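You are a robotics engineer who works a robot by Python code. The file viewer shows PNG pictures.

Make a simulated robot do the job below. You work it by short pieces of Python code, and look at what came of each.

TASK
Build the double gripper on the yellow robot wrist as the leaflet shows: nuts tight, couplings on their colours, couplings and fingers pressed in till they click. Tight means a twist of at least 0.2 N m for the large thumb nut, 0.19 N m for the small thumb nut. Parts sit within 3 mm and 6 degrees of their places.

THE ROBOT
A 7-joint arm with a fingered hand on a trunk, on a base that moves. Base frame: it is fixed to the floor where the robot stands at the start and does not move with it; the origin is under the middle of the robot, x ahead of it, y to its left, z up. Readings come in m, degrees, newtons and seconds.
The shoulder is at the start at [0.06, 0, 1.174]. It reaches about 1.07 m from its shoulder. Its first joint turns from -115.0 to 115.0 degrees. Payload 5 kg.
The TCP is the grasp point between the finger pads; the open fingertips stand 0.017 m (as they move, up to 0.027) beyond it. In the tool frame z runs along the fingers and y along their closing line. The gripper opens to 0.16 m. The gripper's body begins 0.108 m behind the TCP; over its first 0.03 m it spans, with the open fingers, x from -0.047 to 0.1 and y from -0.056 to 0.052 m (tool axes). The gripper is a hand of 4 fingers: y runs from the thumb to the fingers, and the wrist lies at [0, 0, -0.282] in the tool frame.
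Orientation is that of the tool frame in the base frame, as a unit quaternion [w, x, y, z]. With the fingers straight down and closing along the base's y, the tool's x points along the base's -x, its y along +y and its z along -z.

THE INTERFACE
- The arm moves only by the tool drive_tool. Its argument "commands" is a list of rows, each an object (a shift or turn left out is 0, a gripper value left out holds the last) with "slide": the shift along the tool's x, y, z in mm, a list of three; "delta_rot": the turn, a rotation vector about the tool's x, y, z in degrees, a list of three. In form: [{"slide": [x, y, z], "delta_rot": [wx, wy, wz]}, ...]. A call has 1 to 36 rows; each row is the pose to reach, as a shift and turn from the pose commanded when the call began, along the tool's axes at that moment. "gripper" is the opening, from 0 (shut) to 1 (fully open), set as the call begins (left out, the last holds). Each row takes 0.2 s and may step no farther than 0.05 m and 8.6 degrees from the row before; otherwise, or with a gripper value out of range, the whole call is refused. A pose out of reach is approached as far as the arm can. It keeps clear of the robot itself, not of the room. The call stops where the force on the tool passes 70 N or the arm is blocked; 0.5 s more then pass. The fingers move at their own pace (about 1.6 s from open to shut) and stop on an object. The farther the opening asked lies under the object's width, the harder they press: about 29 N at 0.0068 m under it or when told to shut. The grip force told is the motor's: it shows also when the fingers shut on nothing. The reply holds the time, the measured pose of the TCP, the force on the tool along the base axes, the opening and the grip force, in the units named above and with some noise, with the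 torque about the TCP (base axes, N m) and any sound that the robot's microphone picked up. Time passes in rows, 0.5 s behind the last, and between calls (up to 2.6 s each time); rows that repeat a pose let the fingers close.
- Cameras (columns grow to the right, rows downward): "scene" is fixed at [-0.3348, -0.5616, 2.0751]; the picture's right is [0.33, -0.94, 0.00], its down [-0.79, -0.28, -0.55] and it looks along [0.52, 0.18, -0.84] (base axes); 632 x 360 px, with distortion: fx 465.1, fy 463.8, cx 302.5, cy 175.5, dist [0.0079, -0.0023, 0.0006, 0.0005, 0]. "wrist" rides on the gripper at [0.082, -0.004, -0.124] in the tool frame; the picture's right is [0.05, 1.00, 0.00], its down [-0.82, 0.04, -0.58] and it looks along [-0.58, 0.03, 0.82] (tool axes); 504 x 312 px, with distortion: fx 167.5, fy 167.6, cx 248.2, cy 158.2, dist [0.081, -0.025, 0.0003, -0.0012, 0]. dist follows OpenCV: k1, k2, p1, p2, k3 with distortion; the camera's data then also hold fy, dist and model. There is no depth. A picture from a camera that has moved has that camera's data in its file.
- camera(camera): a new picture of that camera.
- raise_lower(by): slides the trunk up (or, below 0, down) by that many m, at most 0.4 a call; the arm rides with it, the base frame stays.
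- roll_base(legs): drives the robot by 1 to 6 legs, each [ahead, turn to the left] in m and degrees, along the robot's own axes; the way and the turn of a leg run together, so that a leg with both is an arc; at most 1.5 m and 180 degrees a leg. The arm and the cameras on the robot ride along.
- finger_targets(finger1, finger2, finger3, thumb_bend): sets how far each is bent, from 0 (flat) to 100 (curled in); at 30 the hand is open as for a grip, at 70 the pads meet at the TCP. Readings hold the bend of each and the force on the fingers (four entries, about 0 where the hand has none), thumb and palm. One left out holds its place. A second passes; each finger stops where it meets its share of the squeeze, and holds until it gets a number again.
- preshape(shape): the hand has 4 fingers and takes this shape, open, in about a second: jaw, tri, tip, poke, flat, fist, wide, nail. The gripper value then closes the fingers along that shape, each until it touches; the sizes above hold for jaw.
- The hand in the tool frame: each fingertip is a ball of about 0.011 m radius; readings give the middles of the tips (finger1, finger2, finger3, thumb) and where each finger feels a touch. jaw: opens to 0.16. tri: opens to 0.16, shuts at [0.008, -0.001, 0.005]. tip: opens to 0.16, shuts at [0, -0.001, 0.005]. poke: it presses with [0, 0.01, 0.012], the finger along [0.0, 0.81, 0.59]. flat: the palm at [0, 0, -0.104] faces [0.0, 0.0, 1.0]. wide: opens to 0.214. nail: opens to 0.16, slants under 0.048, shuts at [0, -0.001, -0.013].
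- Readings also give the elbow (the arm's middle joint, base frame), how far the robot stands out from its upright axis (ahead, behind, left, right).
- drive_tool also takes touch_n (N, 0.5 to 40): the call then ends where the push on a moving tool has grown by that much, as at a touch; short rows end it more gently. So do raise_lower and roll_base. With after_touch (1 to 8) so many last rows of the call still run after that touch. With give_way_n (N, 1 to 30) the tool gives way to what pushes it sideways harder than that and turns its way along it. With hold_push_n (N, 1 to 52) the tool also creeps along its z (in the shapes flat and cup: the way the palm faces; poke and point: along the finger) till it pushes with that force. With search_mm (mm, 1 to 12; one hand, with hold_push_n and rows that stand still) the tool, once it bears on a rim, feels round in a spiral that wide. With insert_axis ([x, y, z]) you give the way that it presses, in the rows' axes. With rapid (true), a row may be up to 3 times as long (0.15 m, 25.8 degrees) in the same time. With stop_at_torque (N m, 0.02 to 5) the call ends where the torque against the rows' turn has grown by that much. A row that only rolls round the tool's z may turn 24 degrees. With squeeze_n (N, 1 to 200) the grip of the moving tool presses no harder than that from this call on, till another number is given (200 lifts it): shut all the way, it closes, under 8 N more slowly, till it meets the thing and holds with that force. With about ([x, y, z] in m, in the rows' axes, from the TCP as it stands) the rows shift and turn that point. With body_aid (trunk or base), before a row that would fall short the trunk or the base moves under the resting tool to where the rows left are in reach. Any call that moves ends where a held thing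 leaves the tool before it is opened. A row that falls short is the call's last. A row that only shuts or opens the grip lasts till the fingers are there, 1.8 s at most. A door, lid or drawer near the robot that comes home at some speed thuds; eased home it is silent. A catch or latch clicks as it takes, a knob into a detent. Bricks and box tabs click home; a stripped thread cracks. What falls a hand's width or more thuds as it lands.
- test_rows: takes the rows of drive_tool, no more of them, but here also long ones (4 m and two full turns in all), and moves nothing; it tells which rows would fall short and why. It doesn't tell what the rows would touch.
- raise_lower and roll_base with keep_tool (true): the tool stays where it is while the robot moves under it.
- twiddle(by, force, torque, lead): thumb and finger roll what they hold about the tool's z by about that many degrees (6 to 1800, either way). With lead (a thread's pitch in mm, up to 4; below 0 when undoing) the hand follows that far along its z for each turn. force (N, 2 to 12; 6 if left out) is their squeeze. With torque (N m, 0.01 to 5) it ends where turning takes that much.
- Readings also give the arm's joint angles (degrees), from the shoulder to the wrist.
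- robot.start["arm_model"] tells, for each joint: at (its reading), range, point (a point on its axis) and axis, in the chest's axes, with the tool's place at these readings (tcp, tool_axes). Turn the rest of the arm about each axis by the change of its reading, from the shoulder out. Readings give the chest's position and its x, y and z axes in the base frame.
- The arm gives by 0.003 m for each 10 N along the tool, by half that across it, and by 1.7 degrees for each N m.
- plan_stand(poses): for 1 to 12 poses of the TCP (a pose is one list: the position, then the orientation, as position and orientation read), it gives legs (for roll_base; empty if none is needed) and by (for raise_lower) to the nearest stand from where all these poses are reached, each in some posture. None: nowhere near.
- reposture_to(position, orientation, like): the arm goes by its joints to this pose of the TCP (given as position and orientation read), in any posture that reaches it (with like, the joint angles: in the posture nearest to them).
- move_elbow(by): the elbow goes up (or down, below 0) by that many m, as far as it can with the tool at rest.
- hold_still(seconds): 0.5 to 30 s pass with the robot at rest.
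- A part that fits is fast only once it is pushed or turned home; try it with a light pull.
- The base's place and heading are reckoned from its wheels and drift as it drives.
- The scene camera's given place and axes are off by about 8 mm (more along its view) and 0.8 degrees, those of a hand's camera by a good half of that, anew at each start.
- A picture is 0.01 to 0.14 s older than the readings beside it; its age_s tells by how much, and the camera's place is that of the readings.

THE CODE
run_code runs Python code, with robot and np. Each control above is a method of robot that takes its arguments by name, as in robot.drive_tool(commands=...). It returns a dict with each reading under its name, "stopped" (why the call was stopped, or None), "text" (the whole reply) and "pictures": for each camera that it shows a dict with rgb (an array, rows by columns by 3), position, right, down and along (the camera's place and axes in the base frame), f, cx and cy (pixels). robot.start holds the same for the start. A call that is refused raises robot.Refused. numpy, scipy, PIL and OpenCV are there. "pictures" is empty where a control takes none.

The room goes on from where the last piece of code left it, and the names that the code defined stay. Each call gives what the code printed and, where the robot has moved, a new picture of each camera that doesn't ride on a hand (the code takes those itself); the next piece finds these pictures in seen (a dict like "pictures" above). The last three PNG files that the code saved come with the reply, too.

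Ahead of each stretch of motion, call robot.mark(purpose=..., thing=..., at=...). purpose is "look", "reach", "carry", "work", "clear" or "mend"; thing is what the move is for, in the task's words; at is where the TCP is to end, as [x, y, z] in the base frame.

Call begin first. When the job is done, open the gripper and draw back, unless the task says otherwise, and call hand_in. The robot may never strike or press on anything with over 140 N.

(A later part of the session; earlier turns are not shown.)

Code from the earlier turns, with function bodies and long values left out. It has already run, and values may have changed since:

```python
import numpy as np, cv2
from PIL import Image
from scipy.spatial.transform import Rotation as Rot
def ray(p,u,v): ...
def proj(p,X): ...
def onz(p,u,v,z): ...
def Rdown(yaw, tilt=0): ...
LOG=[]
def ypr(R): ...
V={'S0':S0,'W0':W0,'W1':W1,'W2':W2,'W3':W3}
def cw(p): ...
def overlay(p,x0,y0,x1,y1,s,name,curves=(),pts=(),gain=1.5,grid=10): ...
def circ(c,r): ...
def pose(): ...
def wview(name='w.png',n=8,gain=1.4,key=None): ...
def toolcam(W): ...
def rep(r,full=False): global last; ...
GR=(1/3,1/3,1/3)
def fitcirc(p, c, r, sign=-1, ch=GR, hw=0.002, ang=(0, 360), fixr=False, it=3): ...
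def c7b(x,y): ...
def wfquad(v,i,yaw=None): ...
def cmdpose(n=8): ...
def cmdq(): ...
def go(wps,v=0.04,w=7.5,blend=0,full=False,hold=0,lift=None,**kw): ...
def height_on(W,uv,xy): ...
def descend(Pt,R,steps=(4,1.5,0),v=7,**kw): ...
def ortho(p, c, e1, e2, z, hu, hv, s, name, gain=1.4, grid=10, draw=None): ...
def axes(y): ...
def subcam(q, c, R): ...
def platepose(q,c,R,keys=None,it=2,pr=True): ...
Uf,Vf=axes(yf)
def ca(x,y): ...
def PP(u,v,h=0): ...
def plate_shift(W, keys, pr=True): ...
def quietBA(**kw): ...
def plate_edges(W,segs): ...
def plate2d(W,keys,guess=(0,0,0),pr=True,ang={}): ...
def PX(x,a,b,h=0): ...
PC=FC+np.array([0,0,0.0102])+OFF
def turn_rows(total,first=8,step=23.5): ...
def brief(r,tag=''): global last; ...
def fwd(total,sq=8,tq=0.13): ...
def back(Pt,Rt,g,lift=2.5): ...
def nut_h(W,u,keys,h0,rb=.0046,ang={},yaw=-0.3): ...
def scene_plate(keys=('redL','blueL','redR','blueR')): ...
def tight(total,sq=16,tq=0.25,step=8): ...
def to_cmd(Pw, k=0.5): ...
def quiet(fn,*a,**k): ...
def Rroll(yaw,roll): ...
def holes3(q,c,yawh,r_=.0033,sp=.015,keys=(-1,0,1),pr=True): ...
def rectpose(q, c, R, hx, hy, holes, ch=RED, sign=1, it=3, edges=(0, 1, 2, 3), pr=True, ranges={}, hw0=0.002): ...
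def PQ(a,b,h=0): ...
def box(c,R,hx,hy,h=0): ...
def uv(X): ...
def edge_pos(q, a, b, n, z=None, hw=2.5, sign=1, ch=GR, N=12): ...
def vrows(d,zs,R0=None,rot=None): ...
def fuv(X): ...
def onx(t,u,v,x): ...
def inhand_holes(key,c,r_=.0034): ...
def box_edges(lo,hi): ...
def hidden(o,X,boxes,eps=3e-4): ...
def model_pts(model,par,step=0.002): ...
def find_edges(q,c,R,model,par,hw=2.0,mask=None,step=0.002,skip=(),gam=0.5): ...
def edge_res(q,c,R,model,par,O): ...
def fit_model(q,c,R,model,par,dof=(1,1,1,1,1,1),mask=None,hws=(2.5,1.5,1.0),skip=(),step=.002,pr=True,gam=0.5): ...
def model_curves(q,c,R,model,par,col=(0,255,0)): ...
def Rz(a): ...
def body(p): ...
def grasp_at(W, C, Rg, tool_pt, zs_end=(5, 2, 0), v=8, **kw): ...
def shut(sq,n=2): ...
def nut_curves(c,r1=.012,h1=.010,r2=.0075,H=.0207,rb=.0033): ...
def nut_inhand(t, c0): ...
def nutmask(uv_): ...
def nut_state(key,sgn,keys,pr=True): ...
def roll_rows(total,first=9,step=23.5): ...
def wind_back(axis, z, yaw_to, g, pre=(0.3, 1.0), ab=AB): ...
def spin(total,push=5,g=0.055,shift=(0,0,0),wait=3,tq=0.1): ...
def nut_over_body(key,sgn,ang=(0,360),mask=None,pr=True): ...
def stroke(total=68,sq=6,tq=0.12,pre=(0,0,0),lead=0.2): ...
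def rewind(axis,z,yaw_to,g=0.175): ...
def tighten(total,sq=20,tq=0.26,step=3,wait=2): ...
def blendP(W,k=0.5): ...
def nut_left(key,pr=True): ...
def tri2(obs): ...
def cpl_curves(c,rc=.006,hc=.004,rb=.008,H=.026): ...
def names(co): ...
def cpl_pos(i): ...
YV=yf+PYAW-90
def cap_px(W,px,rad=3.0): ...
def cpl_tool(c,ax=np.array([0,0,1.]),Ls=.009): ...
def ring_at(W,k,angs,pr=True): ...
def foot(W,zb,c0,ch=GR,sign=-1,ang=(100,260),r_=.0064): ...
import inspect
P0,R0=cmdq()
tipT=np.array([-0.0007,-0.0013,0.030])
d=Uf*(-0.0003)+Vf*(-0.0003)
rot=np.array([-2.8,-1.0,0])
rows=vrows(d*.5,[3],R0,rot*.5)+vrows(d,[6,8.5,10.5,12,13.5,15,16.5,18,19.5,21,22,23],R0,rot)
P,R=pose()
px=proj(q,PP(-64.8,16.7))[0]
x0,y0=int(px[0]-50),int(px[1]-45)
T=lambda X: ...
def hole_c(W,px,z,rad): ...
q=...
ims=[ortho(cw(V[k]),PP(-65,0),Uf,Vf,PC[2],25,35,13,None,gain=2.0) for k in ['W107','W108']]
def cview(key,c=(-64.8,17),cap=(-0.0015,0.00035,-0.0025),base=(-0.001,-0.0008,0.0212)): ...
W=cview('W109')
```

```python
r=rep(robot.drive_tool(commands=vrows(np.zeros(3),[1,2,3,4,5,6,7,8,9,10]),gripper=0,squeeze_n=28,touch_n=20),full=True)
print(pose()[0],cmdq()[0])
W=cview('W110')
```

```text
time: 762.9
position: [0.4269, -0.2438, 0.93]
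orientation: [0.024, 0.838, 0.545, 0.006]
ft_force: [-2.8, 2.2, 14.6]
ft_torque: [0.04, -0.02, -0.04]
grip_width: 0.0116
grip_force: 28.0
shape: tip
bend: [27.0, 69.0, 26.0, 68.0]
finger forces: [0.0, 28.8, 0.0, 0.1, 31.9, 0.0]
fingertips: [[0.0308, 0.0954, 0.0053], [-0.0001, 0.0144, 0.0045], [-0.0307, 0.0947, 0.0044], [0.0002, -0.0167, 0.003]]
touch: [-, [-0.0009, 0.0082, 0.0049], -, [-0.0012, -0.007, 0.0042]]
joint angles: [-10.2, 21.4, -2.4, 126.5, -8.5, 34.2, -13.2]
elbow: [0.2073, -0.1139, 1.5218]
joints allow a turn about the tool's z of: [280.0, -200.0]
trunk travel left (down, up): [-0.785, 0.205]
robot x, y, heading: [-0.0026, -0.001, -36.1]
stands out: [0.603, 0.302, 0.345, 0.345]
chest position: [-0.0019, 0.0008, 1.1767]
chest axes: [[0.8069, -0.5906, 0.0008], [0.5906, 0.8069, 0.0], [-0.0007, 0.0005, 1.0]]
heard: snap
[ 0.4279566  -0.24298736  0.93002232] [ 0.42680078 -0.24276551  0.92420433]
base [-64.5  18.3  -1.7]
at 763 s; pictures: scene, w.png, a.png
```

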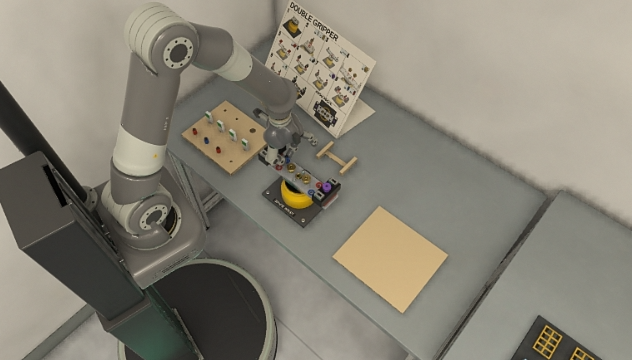

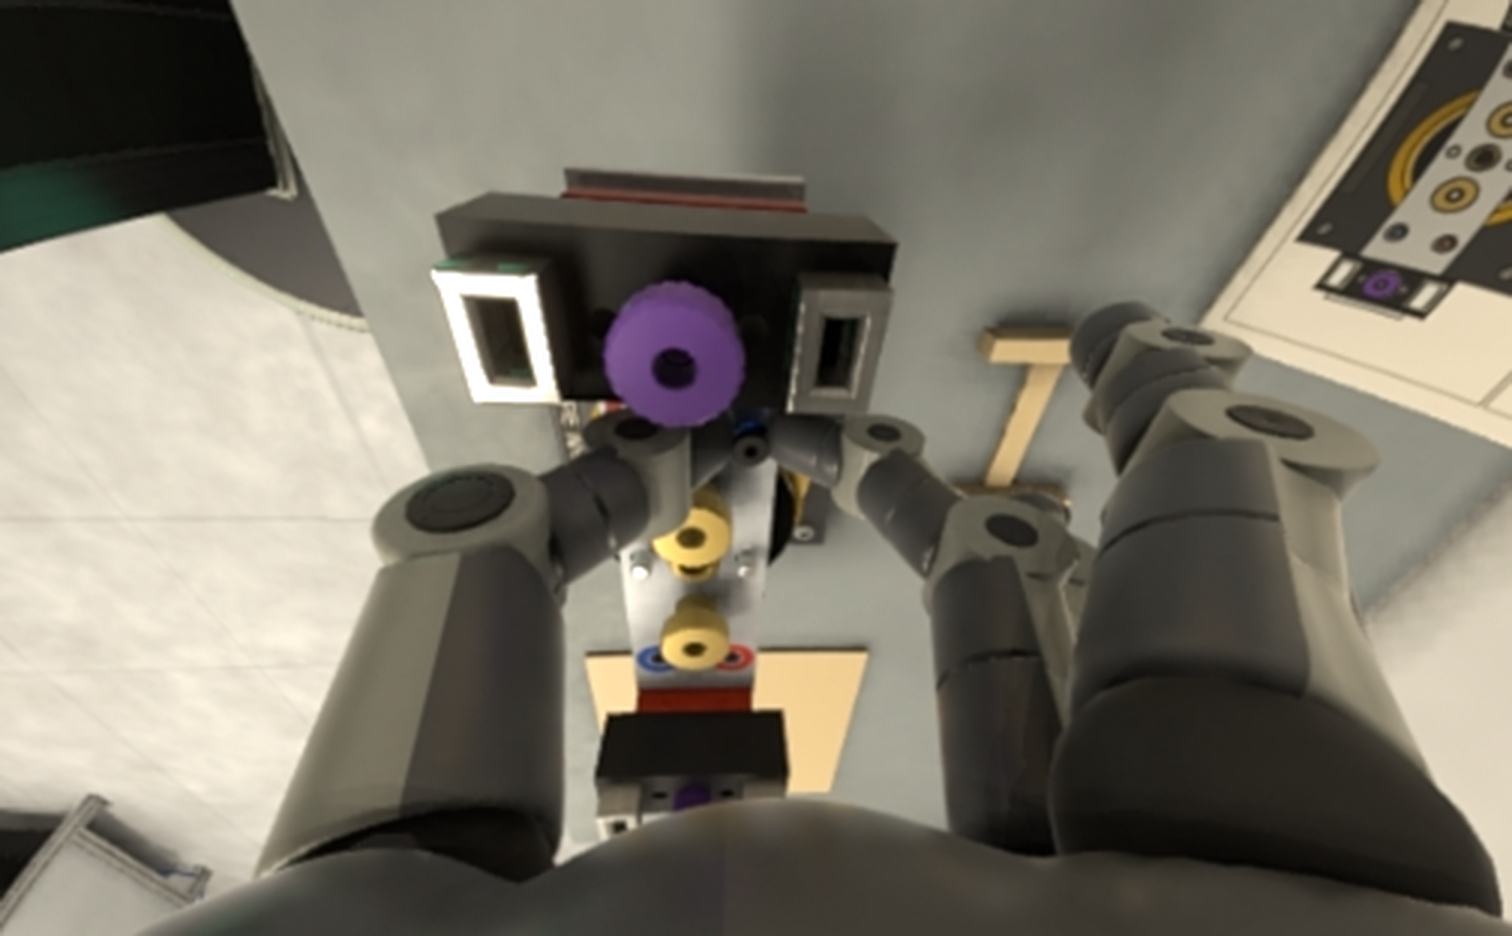

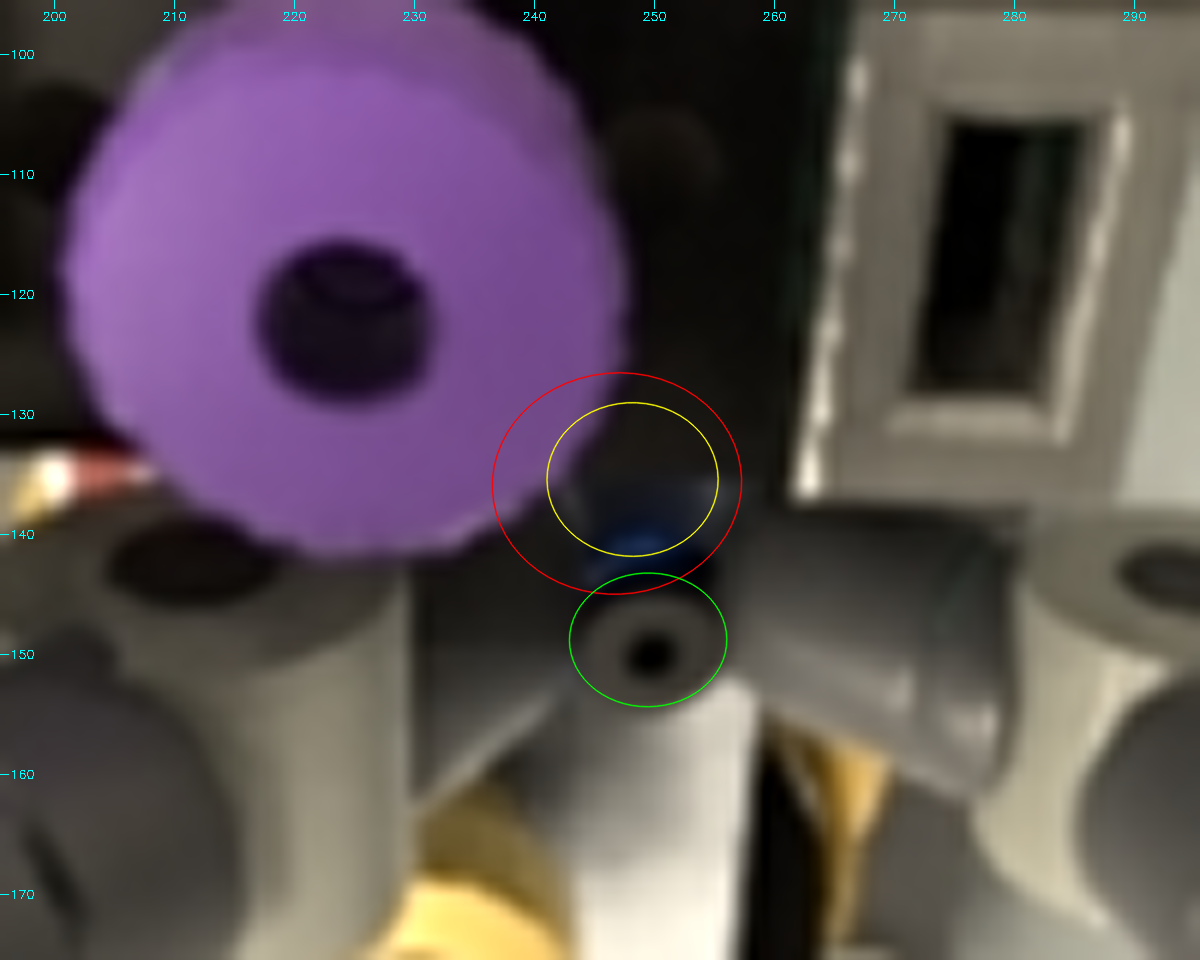

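```python
r=rep(robot.drive_tool(commands=vrows(np.zeros(3),[-3,-6,-8,-8.8,-8.8,-8.8])))
print(pose()[0],cmdq()[0])
```

```text
t 764.2 P [ 0.4279 -0.2424  0.9295] ypr [-114.09   -0.94    2.52] F [-0.4, 0.4, -5.0] T [0.04, 0.0, -0.04] w 0.0111 gf 27.6 J [-10.1, 21.1, -2.3, 126.6, -8.6, 34.6, -13.4]
   tips [-0.0002, 0.0141, 0.0054] [0.0002, -0.0167, 0.003] ff [0.0, 26.7, 0.0, 0.0, 26.8, 0.1]
    mean force: [0.59, 1.01, -5.21]
    touch: [-, [-0.0008, 0.0081, 0.0048], -, [-0.0012, -0.0069, 0.0037]]
[ 0.42786784 -0.24239358  0.92951309] [ 0.42685924 -0.24273803  0.93323043]
at 764 s; pictures: scene
```

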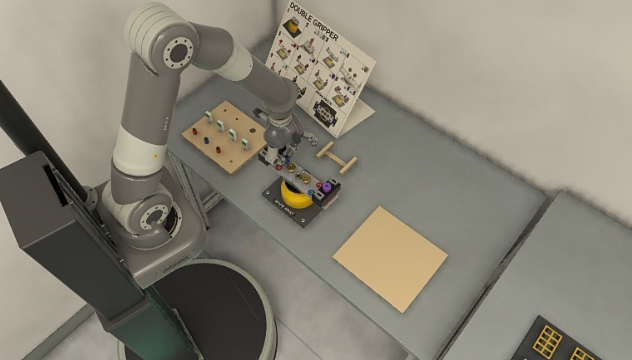

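```python
W=V['W108']; s=toolcam(W)
def onx(s,px,x):
    o,d=ray(s,*px); return (o+d*(x-o[0])/d[0])*1e3
for nm,px,x in [('thumb kn',(211,142.5),.0145),('thumb kn L',(194.5,143),.0145),('thumb kn R',(228.5,143),.0145),('fing kn',(294.5,144),.0115),('fing kn L',(281,143.5),.0115),('fing kn R',(308,146.5),.0115),('thumb kn2',(153,167),.016),('fing kn2',(337,176.5),.0125)]:
    print(nm,onx(s,px,x).round(1))
def sph(c,r,s):
    c=np.array(c)/1e3; d=c-s['position']; L=np.linalg.norm(d); d/=L; a=np.cross(d,[0,1,0]); a/=np.linalg.norm(a); b=np.cross(d,a); t=np.linspace(0,2*np.pi,60)
    r=r/1e3; return c-d*r*r/L+r*np.sqrt(1-(r/L)**2)*(np.cos(t)[:,None]*a+np.sin(t)[:,None]*b)
overlay(s,190,115,320,185,12,'a.png',curves=[(sph([0,16,6],11,s),(0,255,0)),(sph([0,-18,4],12.5,s),(0,255,0)),(sph([0,24,-5],11,s),(255,255,0)),(sph([0,31,-17],11,s),(255,0,0))],gain=1.8)
```

```text
thumb kn [ 14.5 -28.1 -21.4]
thumb kn L [ 14.5 -39.2 -23.1]
thumb kn R [ 14.5 -15.7 -21.1]
fing kn [ 11.5  34.4 -13.7]
fing kn L [ 11.5  24.  -13.7]
fing kn R [ 11.5  43.9 -16.7]
thumb kn2 [ 16.  -53.2 -52.9]
fing kn2 [ 12.5  50.1 -51.4]
at 764 s; pictures: a.png
```

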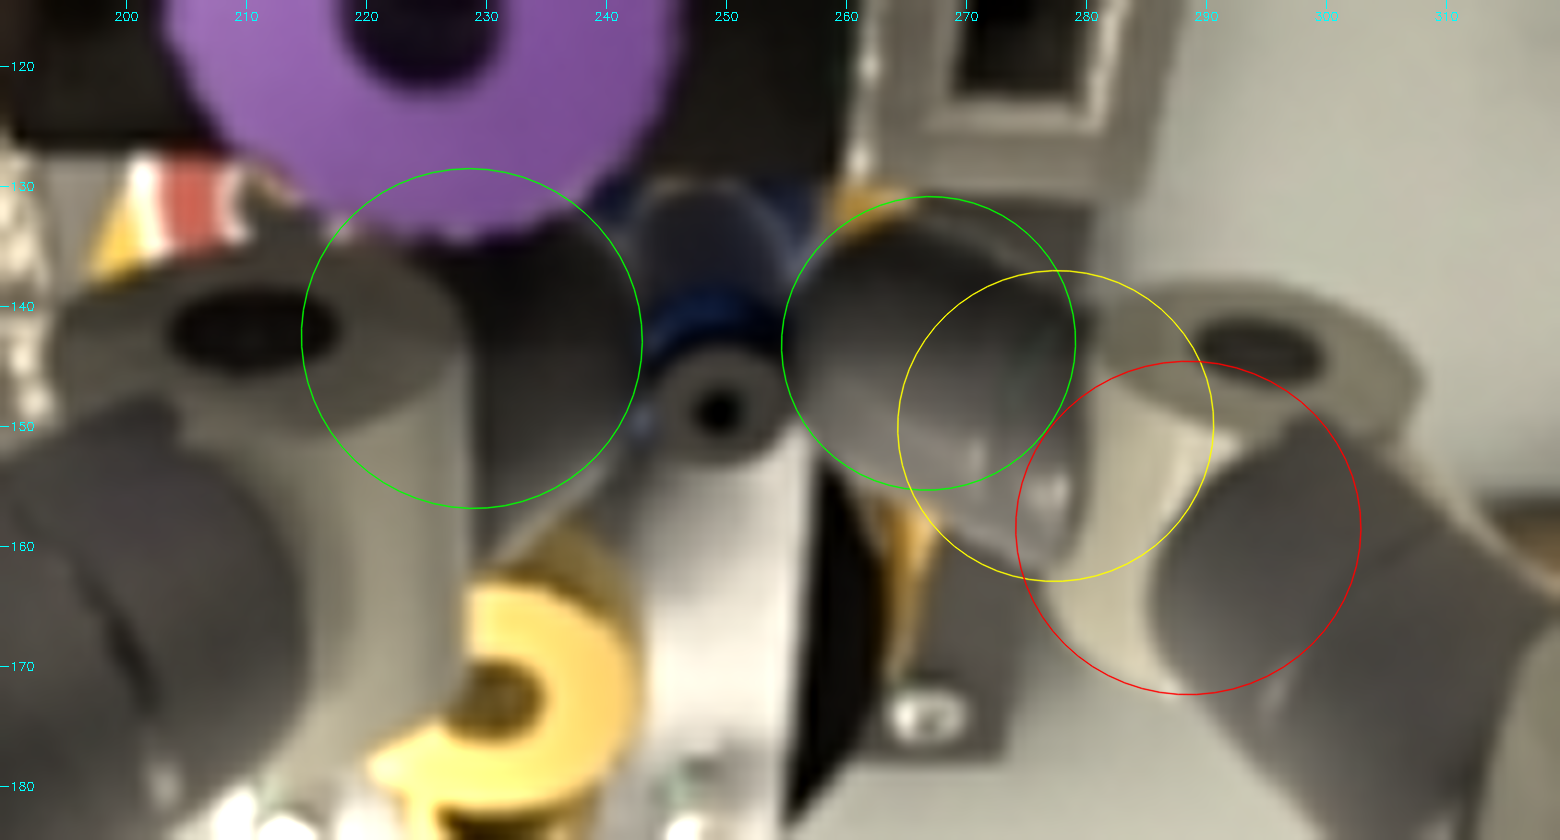

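```python
def capsule_pts(a,b,r,n=14):
    a,b=np.array(a,float),np.array(b,float); return [(a+(b-a)*t,r) for t in np.linspace(0,1,n)]
def cyl_pts(c,r,hw):
    t=np.linspace(0,2*np.pi,36,endpoint=False); return [(np.array(c)+[x,r*np.cos(a),r*np.sin(a)],0.) for a in t for x in np.linspace(-hw,hw,7)]
def hand_pts(op=0):
    F=capsule_pts([0,15.5+op,6],[0,34.4+op,-13.7],10.5)+cyl_pts([0,34.4+op,-13.7],10.3,11.5)+capsule_pts([0,34.4+op,-13.7],[0,50+op,-51],10.5)
    Tm=capsule_pts([0,-17.5-op,4],[0,-28.1-op,-21.4],12.5)+cyl_pts([0,-28.1-op,-21.4],12,14.5)+capsule_pts([0,-28.1-op,-21.4],[0,-53-op,-53],12.5)
    return [(np.array([p for p,_ in S]),np.array([r for _,r in S])) for S in (F,Tm)]
def d_cyl(X,c,r,h):
    dr=np.linalg.norm(X[:,:2]-c,axis=1)-r; dz=X[:,2]-h; return np.where((dr<0)&(dz<0),np.maximum(dr,dz),np.hypot(np.clip(dr,0,None),np.clip(dz,0,None)))
def d_box(X,c,hs,h):
    d=np.c_[np.abs(X[:,:2]-c)-hs,X[:,2]-h]; return np.linalg.norm(np.clip(d,0,None),axis=1)+np.minimum(d.max(1),0)
def clear(th,lean,hball,inside='finger',op=0):
    # target at (-66,-17); uvh frame; ball level (tool z=5) at hball
    yaw=-90-th if inside=='finger' else 90-th
    R=Rdown(yaw)@Rot.from_euler('y',lean,degrees=True).as_matrix(); o=np.array([-66,-17,hball])-R@np.array([0,-0.8,5])
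    out={}
    for nm,(Pp,r) in zip(('F','T'),hand_pts(op)):
        X=o+Pp@R.T
        out[nm+'nb']=min((d_cyl(X,np.array([-66,17]),7,20.5)-r).min(),(d_cyl(X,np.array([-66,17]),5.7,24)-r).min())
        out[nm+'nut']=(d_cyl(X,np.array([-30,0]),14,21)-r).min()
        out[nm+'body']=min((d_box(X,np.array([-108,0]),np.array([17.5,41.5]),41.8)-r).min(),(d_box(X,np.array([-108,-31]),np.array([12.3,8.5]),53.7)-r).min(),(d_cyl(X,np.array([-108,0]),14,62)-r).min())
    return {k:round(float(v),1) for k,v in out.items() if v<8}, (-R[:,2]).round(2)
for ins in ['finger','thumb']:
  for lean in ([0,10,15] if ins=='finger' else [0,-10,-15]):
    for th in [15,20,25,30,35]:
        print(ins,lean,th,'seated',*clear(th,lean,18,ins),'| catch+open',clear(th,lean,21,ins,2)[0])
```

```text
finger 0 15 seated {'Fnut': 2.6, 'Tbody': -16.7} [-0. -0.  1.] | catch+open {'Fnut': 2.8, 'Tbody': -16.8}
finger 0 20 seated {'Fnut': 4.5, 'Tbody': -17.9} [-0. -0.  1.] | catch+open {'Fnut': 4.7, 'Tbody': -17.4}
finger 0 25 seated {'Fnut': 6.4, 'Tbody': -17.8} [-0. -0.  1.] | catch+open {'Fnut': 6.5, 'Tbody': -17.4}
finger 0 30 seated {'Tbody': -16.3} [-0. -0.  1.] | catch+open {'Tbody': -16.4}
finger 0 35 seated {'Tbody': -15.0} [-0. -0.  1.] | catch+open {'Tbody': -14.9}
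finger 10 15 seated {'Fnut': 3.5, 'Tbody': -13.8} [-0.04 -0.17  0.98] | catch+open {'Fnut': 3.3, 'Tbody': -14.0}
finger 10 20 seated {'Fnut': 5.3, 'Tbody': -15.6} [-0.06 -0.16  0.98] | catch+open {'Fnut': 5.1, 'Tbody': -15.5}
finger 10 25 seated {'Fnut': 7.1, 'Tbody': -17.1} [-0.07 -0.16  0.98] | catch+open {'Fnut': 6.7, 'Tbody': -17.3}
finger 10 30 seated {'Tbody': -18.5} [-0.09 -0.15  0.98] | catch+open {'Tbody': -17.9}
finger 10 35 seated {'Tbody': -18.4} [-0.1  -0.14  0.98] | catch+open {'Tbody': -17.9}
finger 15 15 seated {'Fnut': 3.9, 'Tbody': -14.3} [-0.07 -0.25  0.97] | catch+open {'Fnut': 3.5, 'Tbody': -14.4}
finger 15 20 seated {'Fnut': 5.6, 'Tbody': -14.1} [-0.09 -0.24  0.97] | catch+open {'Fnut': 5.1, 'Tbody': -14.1}
finger 15 25 seated {'Fnut': 7.2, 'Tbody': -16.0} [-0.11 -0.23  0.97] | catch+open {'Fnut': 6.7, 'Tbody': -16.3}
finger 15 30 seated {'Tbody': -17.7} [-0.13 -0.22  0.97] | catch+open {'Tbody': -18.0}
finger 15 35 seated {'Tbody': -19.2} [-0.15 -0.21  0.97] | catch+open {'Tbody': -18.6}
thumb 0 15 seated {'Fbody': -18.4, 'Tnut': 2.0} [-0. -0.  1.] | catch+open {'Fbody': -18.5, 'Tnut': 1.7}
thumb 0 20 seated {'Fbody': -20.1, 'Tnut': 3.5} [-0. -0.  1.] | catch+open {'Fbody': -20.8, 'Tnut': 3.3}
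thumb 0 25 seated {'Fbody': -19.8, 'Tnut': 5.0} [-0. -0.  1.] | catch+open {'Fbody': -20.5, 'Tnut': 4.9}
thumb 0 30 seated {'Fbody': -17.8, 'Tnut': 6.6} [-0. -0.  1.] | catch+open {'Fbody': -18.0, 'Tnut': 6.5}
thumb 0 35 seated {'Fbody': -14.8} [-0. -0.  1.] | catch+open {'Fbody': -14.3}
thumb -10 15 seated {'Fbody': -17.9, 'Tnut': 2.7} [-0.04 -0.17  0.98] | catch+open {'Fbody': -17.4, 'Tnut': 2.0}
thumb -10 20 seated {'Fbody': -17.4, 'Tnut': 4.1} [-0.06 -0.16  0.98] | catch+open {'Fbody': -17.4, 'Tnut': 3.5}
thumb -10 25 seated {'Fbody': -19.2, 'Tnut': 5.5} [-0.07 -0.16  0.98] | catch+open {'Fbody': -20.1, 'Tnut': 5.1}
thumb -10 30 seated {'Fbody': -20.8, 'Tnut': 6.9} [-0.09 -0.15  0.98] | catch+open {'Fbody': -21.4, 'Tnut': 6.7}
thumb -10 35 seated {'Fbody': -19.2} [-0.1  -0.14  0.98] | catch+open {'Fbody': -19.1}
thumb -15 15 seated {'Fbody': -18.2, 'Tnut': 2.9} [-0.07 -0.25  0.97] | catch+open {'Fbody': -17.6, 'Tnut': 2.0}
thumb -15 20 seated {'Fbody': -17.7, 'Tnut': 4.2} [-0.09 -0.24  0.97] | catch+open {'Fbody': -17.6, 'Tnut': 3.6}
thumb -15 25 seated {'Fbody': -17.7, 'Tnut': 5.6} [-0.11 -0.23  0.97] | catch+open {'Fbody': -18.1, 'Tnut': 5.1}
thumb -15 30 seated {'Fbody': -20.2, 'Tnut': 7.0} [-0.13 -0.22  0.97] | catch+open {'Fbody': -21.2, 'Tnut': 6.7}
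thumb -15 35 seated {'Fbody': -21.1} [-0.15 -0.21  0.97] | catch+open {'Fbody': -21.3}
at 764 s; pictures: none, as the robot has not moved
```

```python
src=inspect.getsource(clear).replace("yaw=-90-th if inside=='finger' else 90-th","yaw=-th if inside=='finger' else 180-th"); exec(src)
for ins in ['finger','thumb']:
  for lean in ([0,10,15] if ins=='finger' else [0,-10,-15]):
    for th in [15,20,25,30,35]:
        print(ins,lean,th,'seated',*clear(th,lean,18,ins),'| catch+open',clear(th,lean,21,ins,2)[0])
```

```text
finger 0 15 seated {'Fnb': -4.2, 'Fnut': 6.2, 'Tbody': 2.9} [-0. -0.  1.] | catch+open {'Fnb': -3.8, 'Fnut': 6.3, 'Tbody': 2.9}
finger 0 20 seated {'Fnb': -2.5, 'Fnut': 4.3, 'Tbody': 0.1} [-0. -0.  1.] | catch+open {'Fnb': -2.1, 'Fnut': 4.5, 'Tbody': 0.1}
finger 0 25 seated {'Fnb': -0.5, 'Fnut': 2.4, 'Tbody': -1.9} [-0. -0.  1.] | catch+open {'Fnb': -0.3, 'Fnut': 2.6, 'Tbody': -1.9}
finger 0 30 seated {'Fnb': 1.2, 'Fnut': 0.5, 'Tbody': -3.8} [-0. -0.  1.] | catch+open {'Fnb': 1.5, 'Fnut': 0.9, 'Tbody': -3.7}
finger 0 35 seated {'Fnb': 3.1, 'Fnut': -1.2, 'Tbody': -5.5} [-0. -0.  1.] | catch+open {'Fnb': 3.3, 'Fnut': -0.8, 'Tbody': -5.5}
finger 10 15 seated {'Fnb': -3.1, 'Fnut': 5.2, 'Tbody': 5.6} [ 0.17 -0.04  0.98] | catch+open {'Fnb': -3.0, 'Fnut': 5.8, 'Tbody': 5.6}
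finger 10 20 seated {'Fnb': -1.3, 'Fnut': 3.2, 'Tbody': 3.0} [ 0.16 -0.06  0.98] | catch+open {'Fnb': -1.2, 'Fnut': 3.8, 'Tbody': 2.9}
finger 10 25 seated {'Fnb': 0.3, 'Fnut': 1.3, 'Tbody': 0.7} [ 0.16 -0.07  0.98] | catch+open {'Fnb': 0.3, 'Fnut': 2.0, 'Tbody': 0.6}
finger 10 30 seated {'Fnb': 2.1, 'Fnut': -0.5, 'Tbody': -1.4} [ 0.15 -0.09  0.98] | catch+open {'Fnb': 2.0, 'Fnut': 0.2, 'Tbody': -1.4}
finger 10 35 seated {'Fnb': 3.9, 'Fnut': -2.2, 'Tbody': -3.8} [ 0.14 -0.1   0.98] | catch+open {'Fnb': 3.7, 'Fnut': -1.4, 'Tbody': -3.4}
finger 15 15 seated {'Fnb': -2.6, 'Fnut': 4.6, 'Tbody': 7.1} [ 0.25 -0.07  0.97] | catch+open {'Fnb': -2.7, 'Fnut': 5.4, 'Tbody': 7.1}
finger 15 20 seated {'Fnb': -0.9, 'Fnut': 2.5, 'Tbody': 4.6} [ 0.24 -0.09  0.97] | catch+open {'Fnb': -1.0, 'Fnut': 3.4, 'Tbody': 4.4}
finger 15 25 seated {'Fnb': 0.7, 'Fnut': 0.6, 'Tbody': 2.1} [ 0.23 -0.11  0.97] | catch+open {'Fnb': 0.5, 'Fnut': 1.5, 'Tbody': 2.0}
finger 15 30 seated {'Fnb': 2.4, 'Fnut': -1.2, 'Tbody': -0.6} [ 0.22 -0.13  0.97] | catch+open {'Fnb': 2.1, 'Fnut': -0.2, 'Tbody': -0.6}
finger 15 35 seated {'Fnb': 4.2, 'Fnut': -2.8, 'Tbody': -2.7} [ 0.21 -0.15  0.97] | catch+open {'Fnb': 3.8, 'Fnut': -1.8, 'Tbody': -2.4}
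thumb 0 15 seated {'Fbody': 5.8, 'Tnb': -2.2, 'Tnut': 4.9} [-0. -0.  1.] | catch+open {'Fbody': 5.9, 'Tnb': -2.9, 'Tnut': 4.7}
thumb 0 20 seated {'Fbody': 3.2, 'Tnb': -1.3, 'Tnut': 3.3} [-0. -0.  1.] | catch+open {'Fbody': 3.2, 'Tnb': -1.9, 'Tnut': 3.1}
thumb 0 25 seated {'Fbody': 0.7, 'Tnb': -0.2, 'Tnut': 1.9} [-0. -0.  1.] | catch+open {'Fbody': 0.5, 'Tnb': -0.7, 'Tnut': 1.6}
thumb 0 30 seated {'Fbody': -1.5, 'Tnb': 1.0, 'Tnut': 0.5} [-0. -0.  1.] | catch+open {'Fbody': -1.5, 'Tnb': 0.6, 'Tnut': 0.1}
thumb 0 35 seated {'Fbody': -4.5, 'Tnb': 2.4, 'Tnut': -0.8} [-0. -0.  1.] | catch+open {'Fbody': -4.5, 'Tnb': 2.1, 'Tnut': -1.3}
thumb -10 15 seated {'Fbody': 7.7, 'Tnb': -1.8, 'Tnut': 3.9} [ 0.17 -0.04  0.98] | catch+open {'Fbody': 7.9, 'Tnb': -2.6, 'Tnut': 4.2}
thumb -10 20 seated {'Fbody': 4.9, 'Tnb': -0.8, 'Tnut': 2.3} [ 0.16 -0.06  0.98] | catch+open {'Fbody': 5.1, 'Tnb': -1.7, 'Tnut': 2.6}
thumb -10 25 seated {'Fbody': 2.2, 'Tnb': 0.4, 'Tnut': 0.9} [ 0.16 -0.07  0.98] | catch+open {'Fbody': 2.3, 'Tnb': -0.5, 'Tnut': 1.0}
thumb -10 30 seated {'Fbody': -0.5, 'Tnb': 1.7, 'Tnut': -0.5} [ 0.15 -0.09  0.98] | catch+open {'Fbody': -0.2, 'Tnb': 0.8, 'Tnut': -0.4}
thumb -10 35 seated {'Fbody': -2.7, 'Tnb': 3.0, 'Tnut': -1.7} [ 0.14 -0.1   0.98] | catch+open {'Fbody': -2.5, 'Tnb': 2.3, 'Tnut': -1.7}
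thumb -15 15 seated {'Tnb': -1.6, 'Tnut': 3.2} [ 0.25 -0.07  0.97] | catch+open {'Tnb': -2.6, 'Tnut': 3.8}
thumb -15 20 seated {'Fbody': 5.9, 'Tnb': -0.5, 'Tnut': 1.7} [ 0.24 -0.09  0.97] | catch+open {'Fbody': 6.1, 'Tnb': -1.6, 'Tnut': 2.2}
thumb -15 25 seated {'Fbody': 3.1, 'Tnb': 0.7, 'Tnut': 0.3} [ 0.23 -0.11  0.97] | catch+open {'Fbody': 3.3, 'Tnb': -0.4, 'Tnut': 0.7}
thumb -15 30 seated {'Fbody': 0.1, 'Tnb': 1.9, 'Tnut': -1.0} [ 0.22 -0.13  0.97] | catch+open {'Fbody': 0.3, 'Tnb': 0.9, 'Tnut': -0.8}
thumb -15 35 seated {'Fbody': -1.9, 'Tnb': 3.2, 'Tnut': -2.2} [ 0.21 -0.15  0.97] | catch+open {'Fbody': -1.9, 'Tnb': 2.3, 'Tnut': -2.0}
at 764 s; pictures: none, as the robot has not moved
```

```python
def Rg3(yaw,lean,roll): return Rdown(yaw)@Rot.from_euler('y',lean,degrees=True).as_matrix()@Rot.from_euler('x',roll,degrees=True).as_matrix()
def clear2(th,lean,roll,hball,op=0,yaw0=0):
    R=Rg3(yaw0-th,lean,roll); o=np.array([-66,-17,hball])-R@np.array([0,-0.8,5]); out={}
    for nm,(Pp,r) in zip(('F','T'),hand_pts(op)):
        X=o+Pp@R.T
        out[nm+'nb']=min((d_cyl(X,np.array([-66,17]),7,20.5)-r).min(),(d_cyl(X,np.array([-66,17]),5.7,24)-r).min())
        out[nm+'nut']=(d_cyl(X,np.array([-30,0]),14,21)-r).min()
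        out[nm+'body']=min((d_box(X,np.array([-108,0]),np.array([17.5,41.5]),41.8)-r).min(),(d_box(X,np.array([-108,-31]),np.array([12.3,8.5]),53.7)-r).min(),(d_cyl(X,np.array([-108,0]),14,62)-r).min())
    return {k:round(float(v),1) for k,v in out.items() if v<8}
print(Rg3(0,0,-6)@np.array([0,1,0]))
for roll in [-4,-8]:
  for lean in [0,8,14]:
    for th in [20,23,26,29]:
        print(roll,lean,th,'seated',clear2(th,lean,roll,18.5),'| catch+open',clear2(th,lean,roll,21.5,2))
```

```text
[0.         0.9945219  0.10452846]
-4 0 20 seated {'Fnb': -1.3, 'Fnut': 4.8, 'Tbody': 0.5} | catch+open {'Fnb': -1.0, 'Fnut': 5.0, 'Tbody': 0.5}
-4 0 23 seated {'Fnb': -0.3, 'Fnut': 3.8, 'Tbody': -0.7} | catch+open {'Fnb': -0.0, 'Fnut': 4.0, 'Tbody': -0.7}
-4 0 26 seated {'Fnb': 0.8, 'Fnut': 2.8, 'Tbody': -1.8} | catch+open {'Fnb': 1.0, 'Fnut': 3.0, 'Tbody': -1.8}
-4 0 29 seated {'Fnb': 1.7, 'Fnut': 1.8, 'Tbody': -3.2} | catch+open {'Fnb': 2.0, 'Fnut': 2.0, 'Tbody': -3.3}
-4 8 20 seated {'Fnb': -0.3, 'Fnut': 4.0, 'Tbody': 2.3} | catch+open {'Fnb': -0.3, 'Fnut': 4.5, 'Tbody': 2.2}
-4 8 23 seated {'Fnb': 0.6, 'Fnut': 2.9, 'Tbody': 0.5} | catch+open {'Fnb': 0.6, 'Fnut': 3.5, 'Tbody': 0.4}
-4 8 26 seated {'Fnb': 1.5, 'Fnut': 1.9, 'Tbody': -0.9} | catch+open {'Fnb': 1.5, 'Fnut': 2.5, 'Tbody': -1.0}
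-4 8 29 seated {'Fnb': 2.4, 'Fnut': 0.9, 'Tbody': -2.2} | catch+open {'Fnb': 2.4, 'Fnut': 1.5, 'Tbody': -2.2}
-4 14 20 seated {'Fnb': 0.2, 'Fnut': 3.2, 'Tbody': 3.8} | catch+open {'Fnb': 0.1, 'Fnut': 4.0, 'Tbody': 3.7}
-4 14 23 seated {'Fnb': 1.0, 'Fnut': 2.1, 'Tbody': 2.0} | catch+open {'Fnb': 0.9, 'Fnut': 3.0, 'Tbody': 1.9}
-4 14 26 seated {'Fnb': 1.9, 'Fnut': 1.1, 'Tbody': 0.5} | catch+open {'Fnb': 1.7, 'Fnut': 2.0, 'Tbody': 0.4}
-4 14 29 seated {'Fnb': 2.8, 'Fnut': 0.2, 'Tbody': -0.8} | catch+open {'Fnb': 2.5, 'Fnut': 1.0, 'Tbody': -0.9}
-8 0 20 seated {'Fnb': -0.2, 'Fnut': 5.2, 'Tbody': 0.2} | catch+open {'Fnb': 0.0, 'Fnut': 5.3, 'Tbody': 0.3}
-8 0 23 seated {'Fnb': 0.6, 'Fnut': 4.3, 'Tbody': -1.0} | catch+open {'Fnb': 0.8, 'Fnut': 4.4, 'Tbody': -1.0}
-8 0 26 seated {'Fnb': 1.6, 'Fnut': 3.3, 'Tbody': -2.2} | catch+open {'Fnb': 1.7, 'Fnut': 3.5, 'Tbody': -2.1}
-8 0 29 seated {'Fnb': 2.4, 'Fnut': 2.4, 'Tbody': -3.3} | catch+open {'Fnb': 2.6, 'Fnut': 2.6, 'Tbody': -3.2}
-8 8 20 seated {'Fnb': 0.7, 'Fnut': 4.4, 'Tbody': 1.7} | catch+open {'Fnb': 0.6, 'Fnut': 4.8, 'Tbody': 1.7}
-8 8 23 seated {'Fnb': 1.5, 'Fnut': 3.4, 'Tbody': 0.4} | catch+open {'Fnb': 1.4, 'Fnut': 3.9, 'Tbody': 0.5}
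-8 8 26 seated {'Fnb': 2.3, 'Fnut': 2.5, 'Tbody': -0.8} | catch+open {'Fnb': 2.2, 'Fnut': 3.0, 'Tbody': -0.7}
-8 8 29 seated {'Fnb': 3.1, 'Fnut': 1.6, 'Tbody': -1.9} | catch+open {'Fnb': 3.0, 'Fnut': 2.1, 'Tbody': -1.9}
-8 14 20 seated {'Fnb': 1.1, 'Fnut': 3.6, 'Tbody': 3.1} | catch+open {'Fnb': 0.9, 'Fnut': 4.3, 'Tbody': 3.1}
-8 14 23 seated {'Fnb': 1.9, 'Fnut': 2.6, 'Tbody': 1.7} | catch+open {'Fnb': 1.6, 'Fnut': 3.4, 'Tbody': 1.7}
-8 14 26 seated {'Fnb': 2.7, 'Fnut': 1.7, 'Tbody': 0.3} | catch+open {'Fnb': 2.4, 'Fnut': 2.5, 'Tbody': 0.2}
-8 14 29 seated {'Fnb': 3.5, 'Fnut': 0.9, 'Tbody': -1.0} | catch+open {'Fnb': 3.1, 'Fnut': 1.6, 'Tbody': -1.2}
at 764 s; pictures: none, as the robot has not moved
```

```python
P0,R0=cmdq()
robot.mark(purpose='clear',thing='blue coupling',at=[P0[0],P0[1],1.0])
r=brief(robot.drive_tool(commands=vrows(np.zeros(3),[2,2,2]),gripper=0.17))
RgL=Rg3(YV,13,-7); TPT=np.array([-0.0004,-0.0012,0.005])
C=cpl_pos(1); C[2]=0.8334
hov=C-RgL@TPT+[0,0,0.028]; print(hov)
robot.mark(purpose='reach',thing='red coupling',at=(C-RgL@TPT).round(4).tolist())
P0,R0=cmdq()
r=go([(P0+[0,0,0.075],R0),(PP(-175,-20,100),Rg3(YV,6,-4)),(hov+[0,0,0.05],RgL),(hov,RgL)],v=0.035,blend=1.0,lift=[3,10,22,40])
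W=wview('w.png',8,key='W111'); q=cw(W)
cc=cpl_pos(1); cc[2]=0.8394
px=proj(q,cc)[0]; x0,y0=int(px[0]-50),int(px[1]-40)
overlay(q,x0,y0,x0+100,y0+80,12,'a.png',curves=cpl_curves(cc,.0057,.0035,.007,.0237),gain=1.6)
```

```text
t 765.3 [ 0.4269 -0.2433  0.9312] yaw -114.02 F [-0.5, 0.6, 0.1] T [-0.04, 0.0, 0.0] w 0.0283 ff 0.0 0.0 J -10.1 -2.4 -13.4  []
[0.45420619 0.00978016 0.86646801]
t 769.2 P [0.4568 0.009  0.8661] ypr [-113.86   12.89    7.15] F [-0.3, -0.1, 1.2] T [-0.01, 0.01, -0.02] w 0.0285 gf 0.0 J [-20.5, 27.2, 16.7, 138.3, 20.4, 4.9, 0.6]
   tips [0.0001, 0.0236, 0.0057] [-0.0004, -0.0262, 0.0039] ff [0.1, 0.0, 0.0, 0.0, 0.0, 0.0]
    err to target (mm) [ 2.6 -0.8 -0.4]
at 769 s; pictures: scene, w.png, a.png
```

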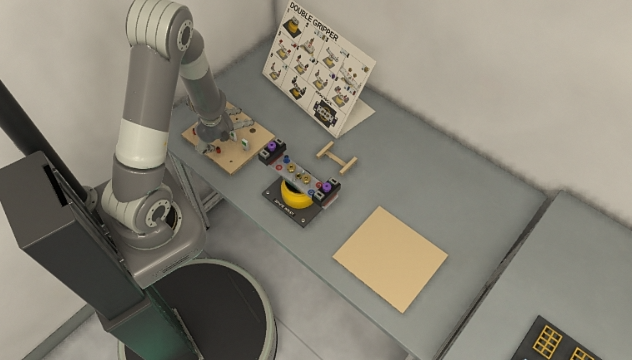

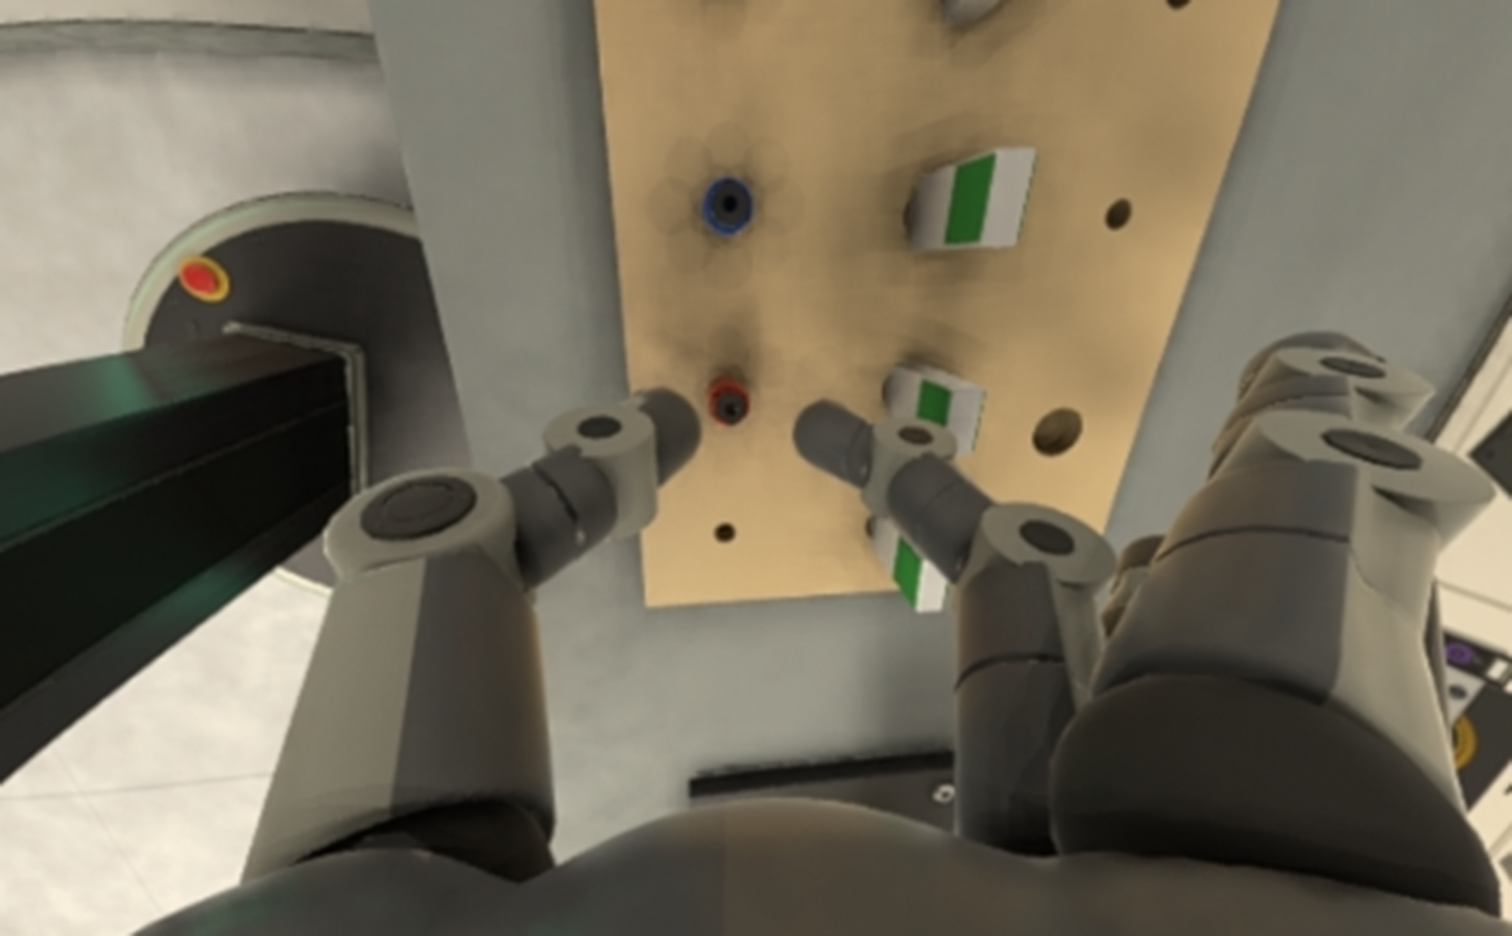

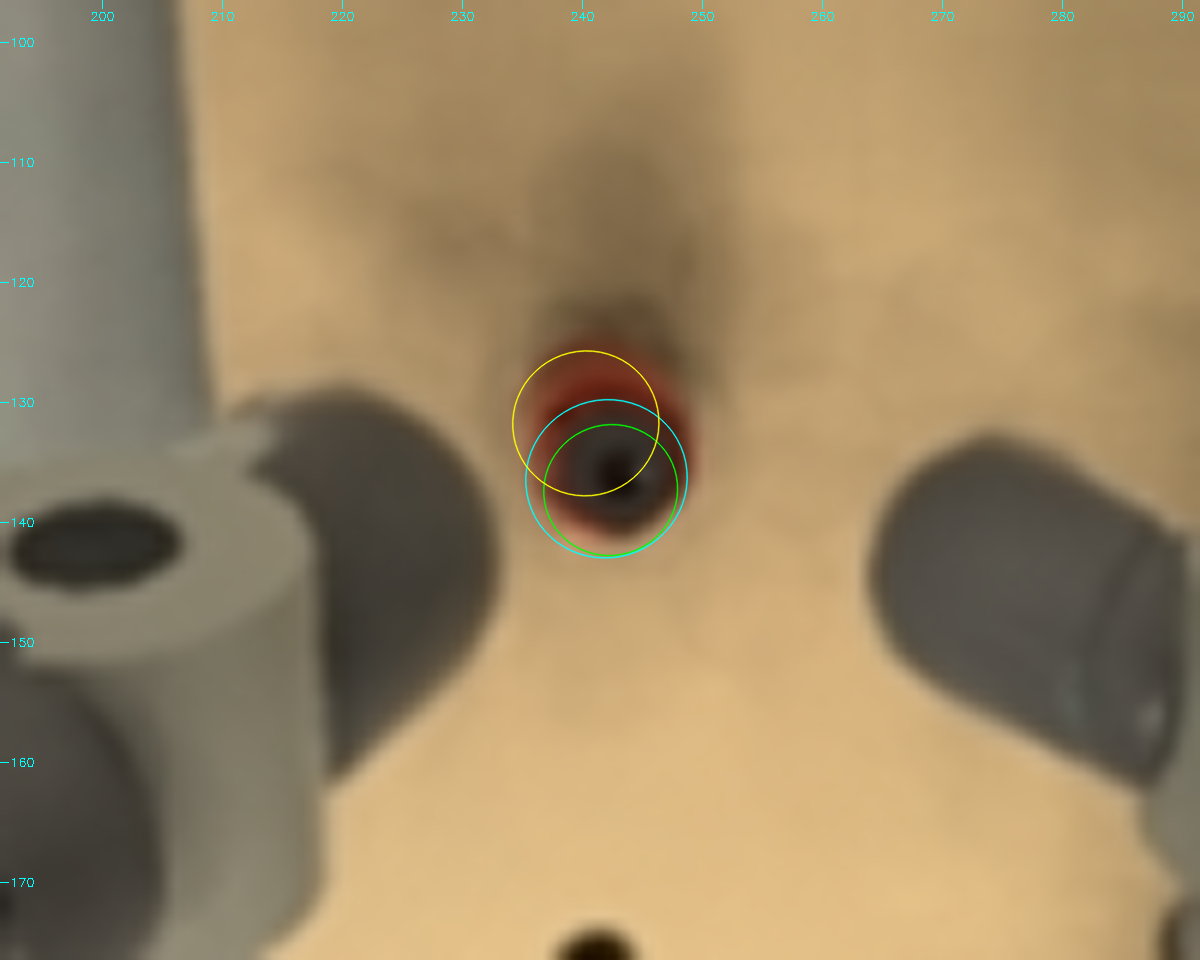

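```python
print([j['range'] for j in robot.start['arm_model']['joints']] if isinstance(robot.start['arm_model'],dict) and 'joints' in robot.start['arm_model'] else robot.start['arm_model'])
W=V['W111']; px=cap_px(W,(243,135.8),2.6); cc=onz(cw(W),*px,0.8394); print(px,cc,fuv(cc),cmdq()[0])
px2=cap_px(W,(243,67.7),3); print('blue2',fuv(onz(cw(W),*px2,0.8394)))
r=grasp_at(blendP(W),cc-[0,0,.006],RgL,TPT,v=6,gripper=0.15,touch_n=3)
W=wview('w.png',8,key='W112'); q=cw(W); P,R=pose()
px=cap_px(W,proj(q,cc)[0],2.8); c2=onz(q,*px,0.8394); print('cap in tool',(R.T@(c2-P)*1e3).round(1),'want',(TPT*1e3+R.T@np.array([0,0,6])).round(1))
x0,y0=int(px[0]-50),int(px[1]-40)
overlay(q,x0,y0,x0+100,y0+80,12,'a.png',curves=cpl_curves(c2,.0057,.0035,.007,.0237),gain=1.6)
```

```text
{'at': [-15.1, 7.37, -0.52, 103.0, -23.6, 82.48, -99.09], 'range': [[-112.0, 112.0], [-18.0, 155.0], [-147.0, 147.0], [2.0, 147.0], [-164.0, 164.0], [-164.0, 164.0], [-172.0, 172.0]], 'point': [[0.06, -0.0001, -0.0999], [0.06, -0.0001, 0.0001], [0.0743, 0.0038, 0.1152], [0.1458, 0.0226, 0.3787], [0.2732, 0.0558, 0.372], [0.5158, 0.1188, 0.279], [0.5158, 0.1188, 0.209]], 'axis': [[0.0, 0.0001, -1.0], [-0.2604, 0.9655, 0.0001], [0.1237, 0.0333, 0.9918], [-0.2518, 0.9678, -0.0011], [0.9074, 0.2357, -0.3479], [0.1374, 0.8551, -0.4999], [0.0004, 0.0003, -1.0]], 'slides': [False, False, False, False, False, False, False], 'tcp': [0.5159, 0.1189, -0.0027], 'tool_axes': [[-1.0, 0.0005, -0.0004], [0.0005, 1.0, 0.0003], [0.0004, 0.0003, -1.0]]}
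[242.96220552 136.42777076] [0.45490411 0.0114151  0.8394    ] [-310.512581    -58.23502733  839.4       ] [0.4543799  0.00969162 0.86637696]
blue2 [-371.07428272  -58.00061636  839.4       ]
shift [-0.5  1.1  0. ] down 27.8 rot [0.3 0.  0. ]
t 771.0 P [0.4547 0.0102 0.8385] ypr [-113.94   13.34    6.81] F [-0.1, 0.6, 0.2] T [0.01, -0.01, 0.01] w 0.023 gf 0.0 J [-18.5, 32.3, 18.6, 137.7, 21.1, 0.0, 0.9]
   tips [-0.0005, 0.0215, 0.0066] [-0.0007, -0.0238, 0.0033] ff [0.0, 0.1, 0.0, 0.1, 0.0, 0.0]
cap in tool [ 0.8 -0.4 -0.8] want [ 1.  -0.5 -0.8]
at 771 s; pictures: scene, w.png, a.png
```

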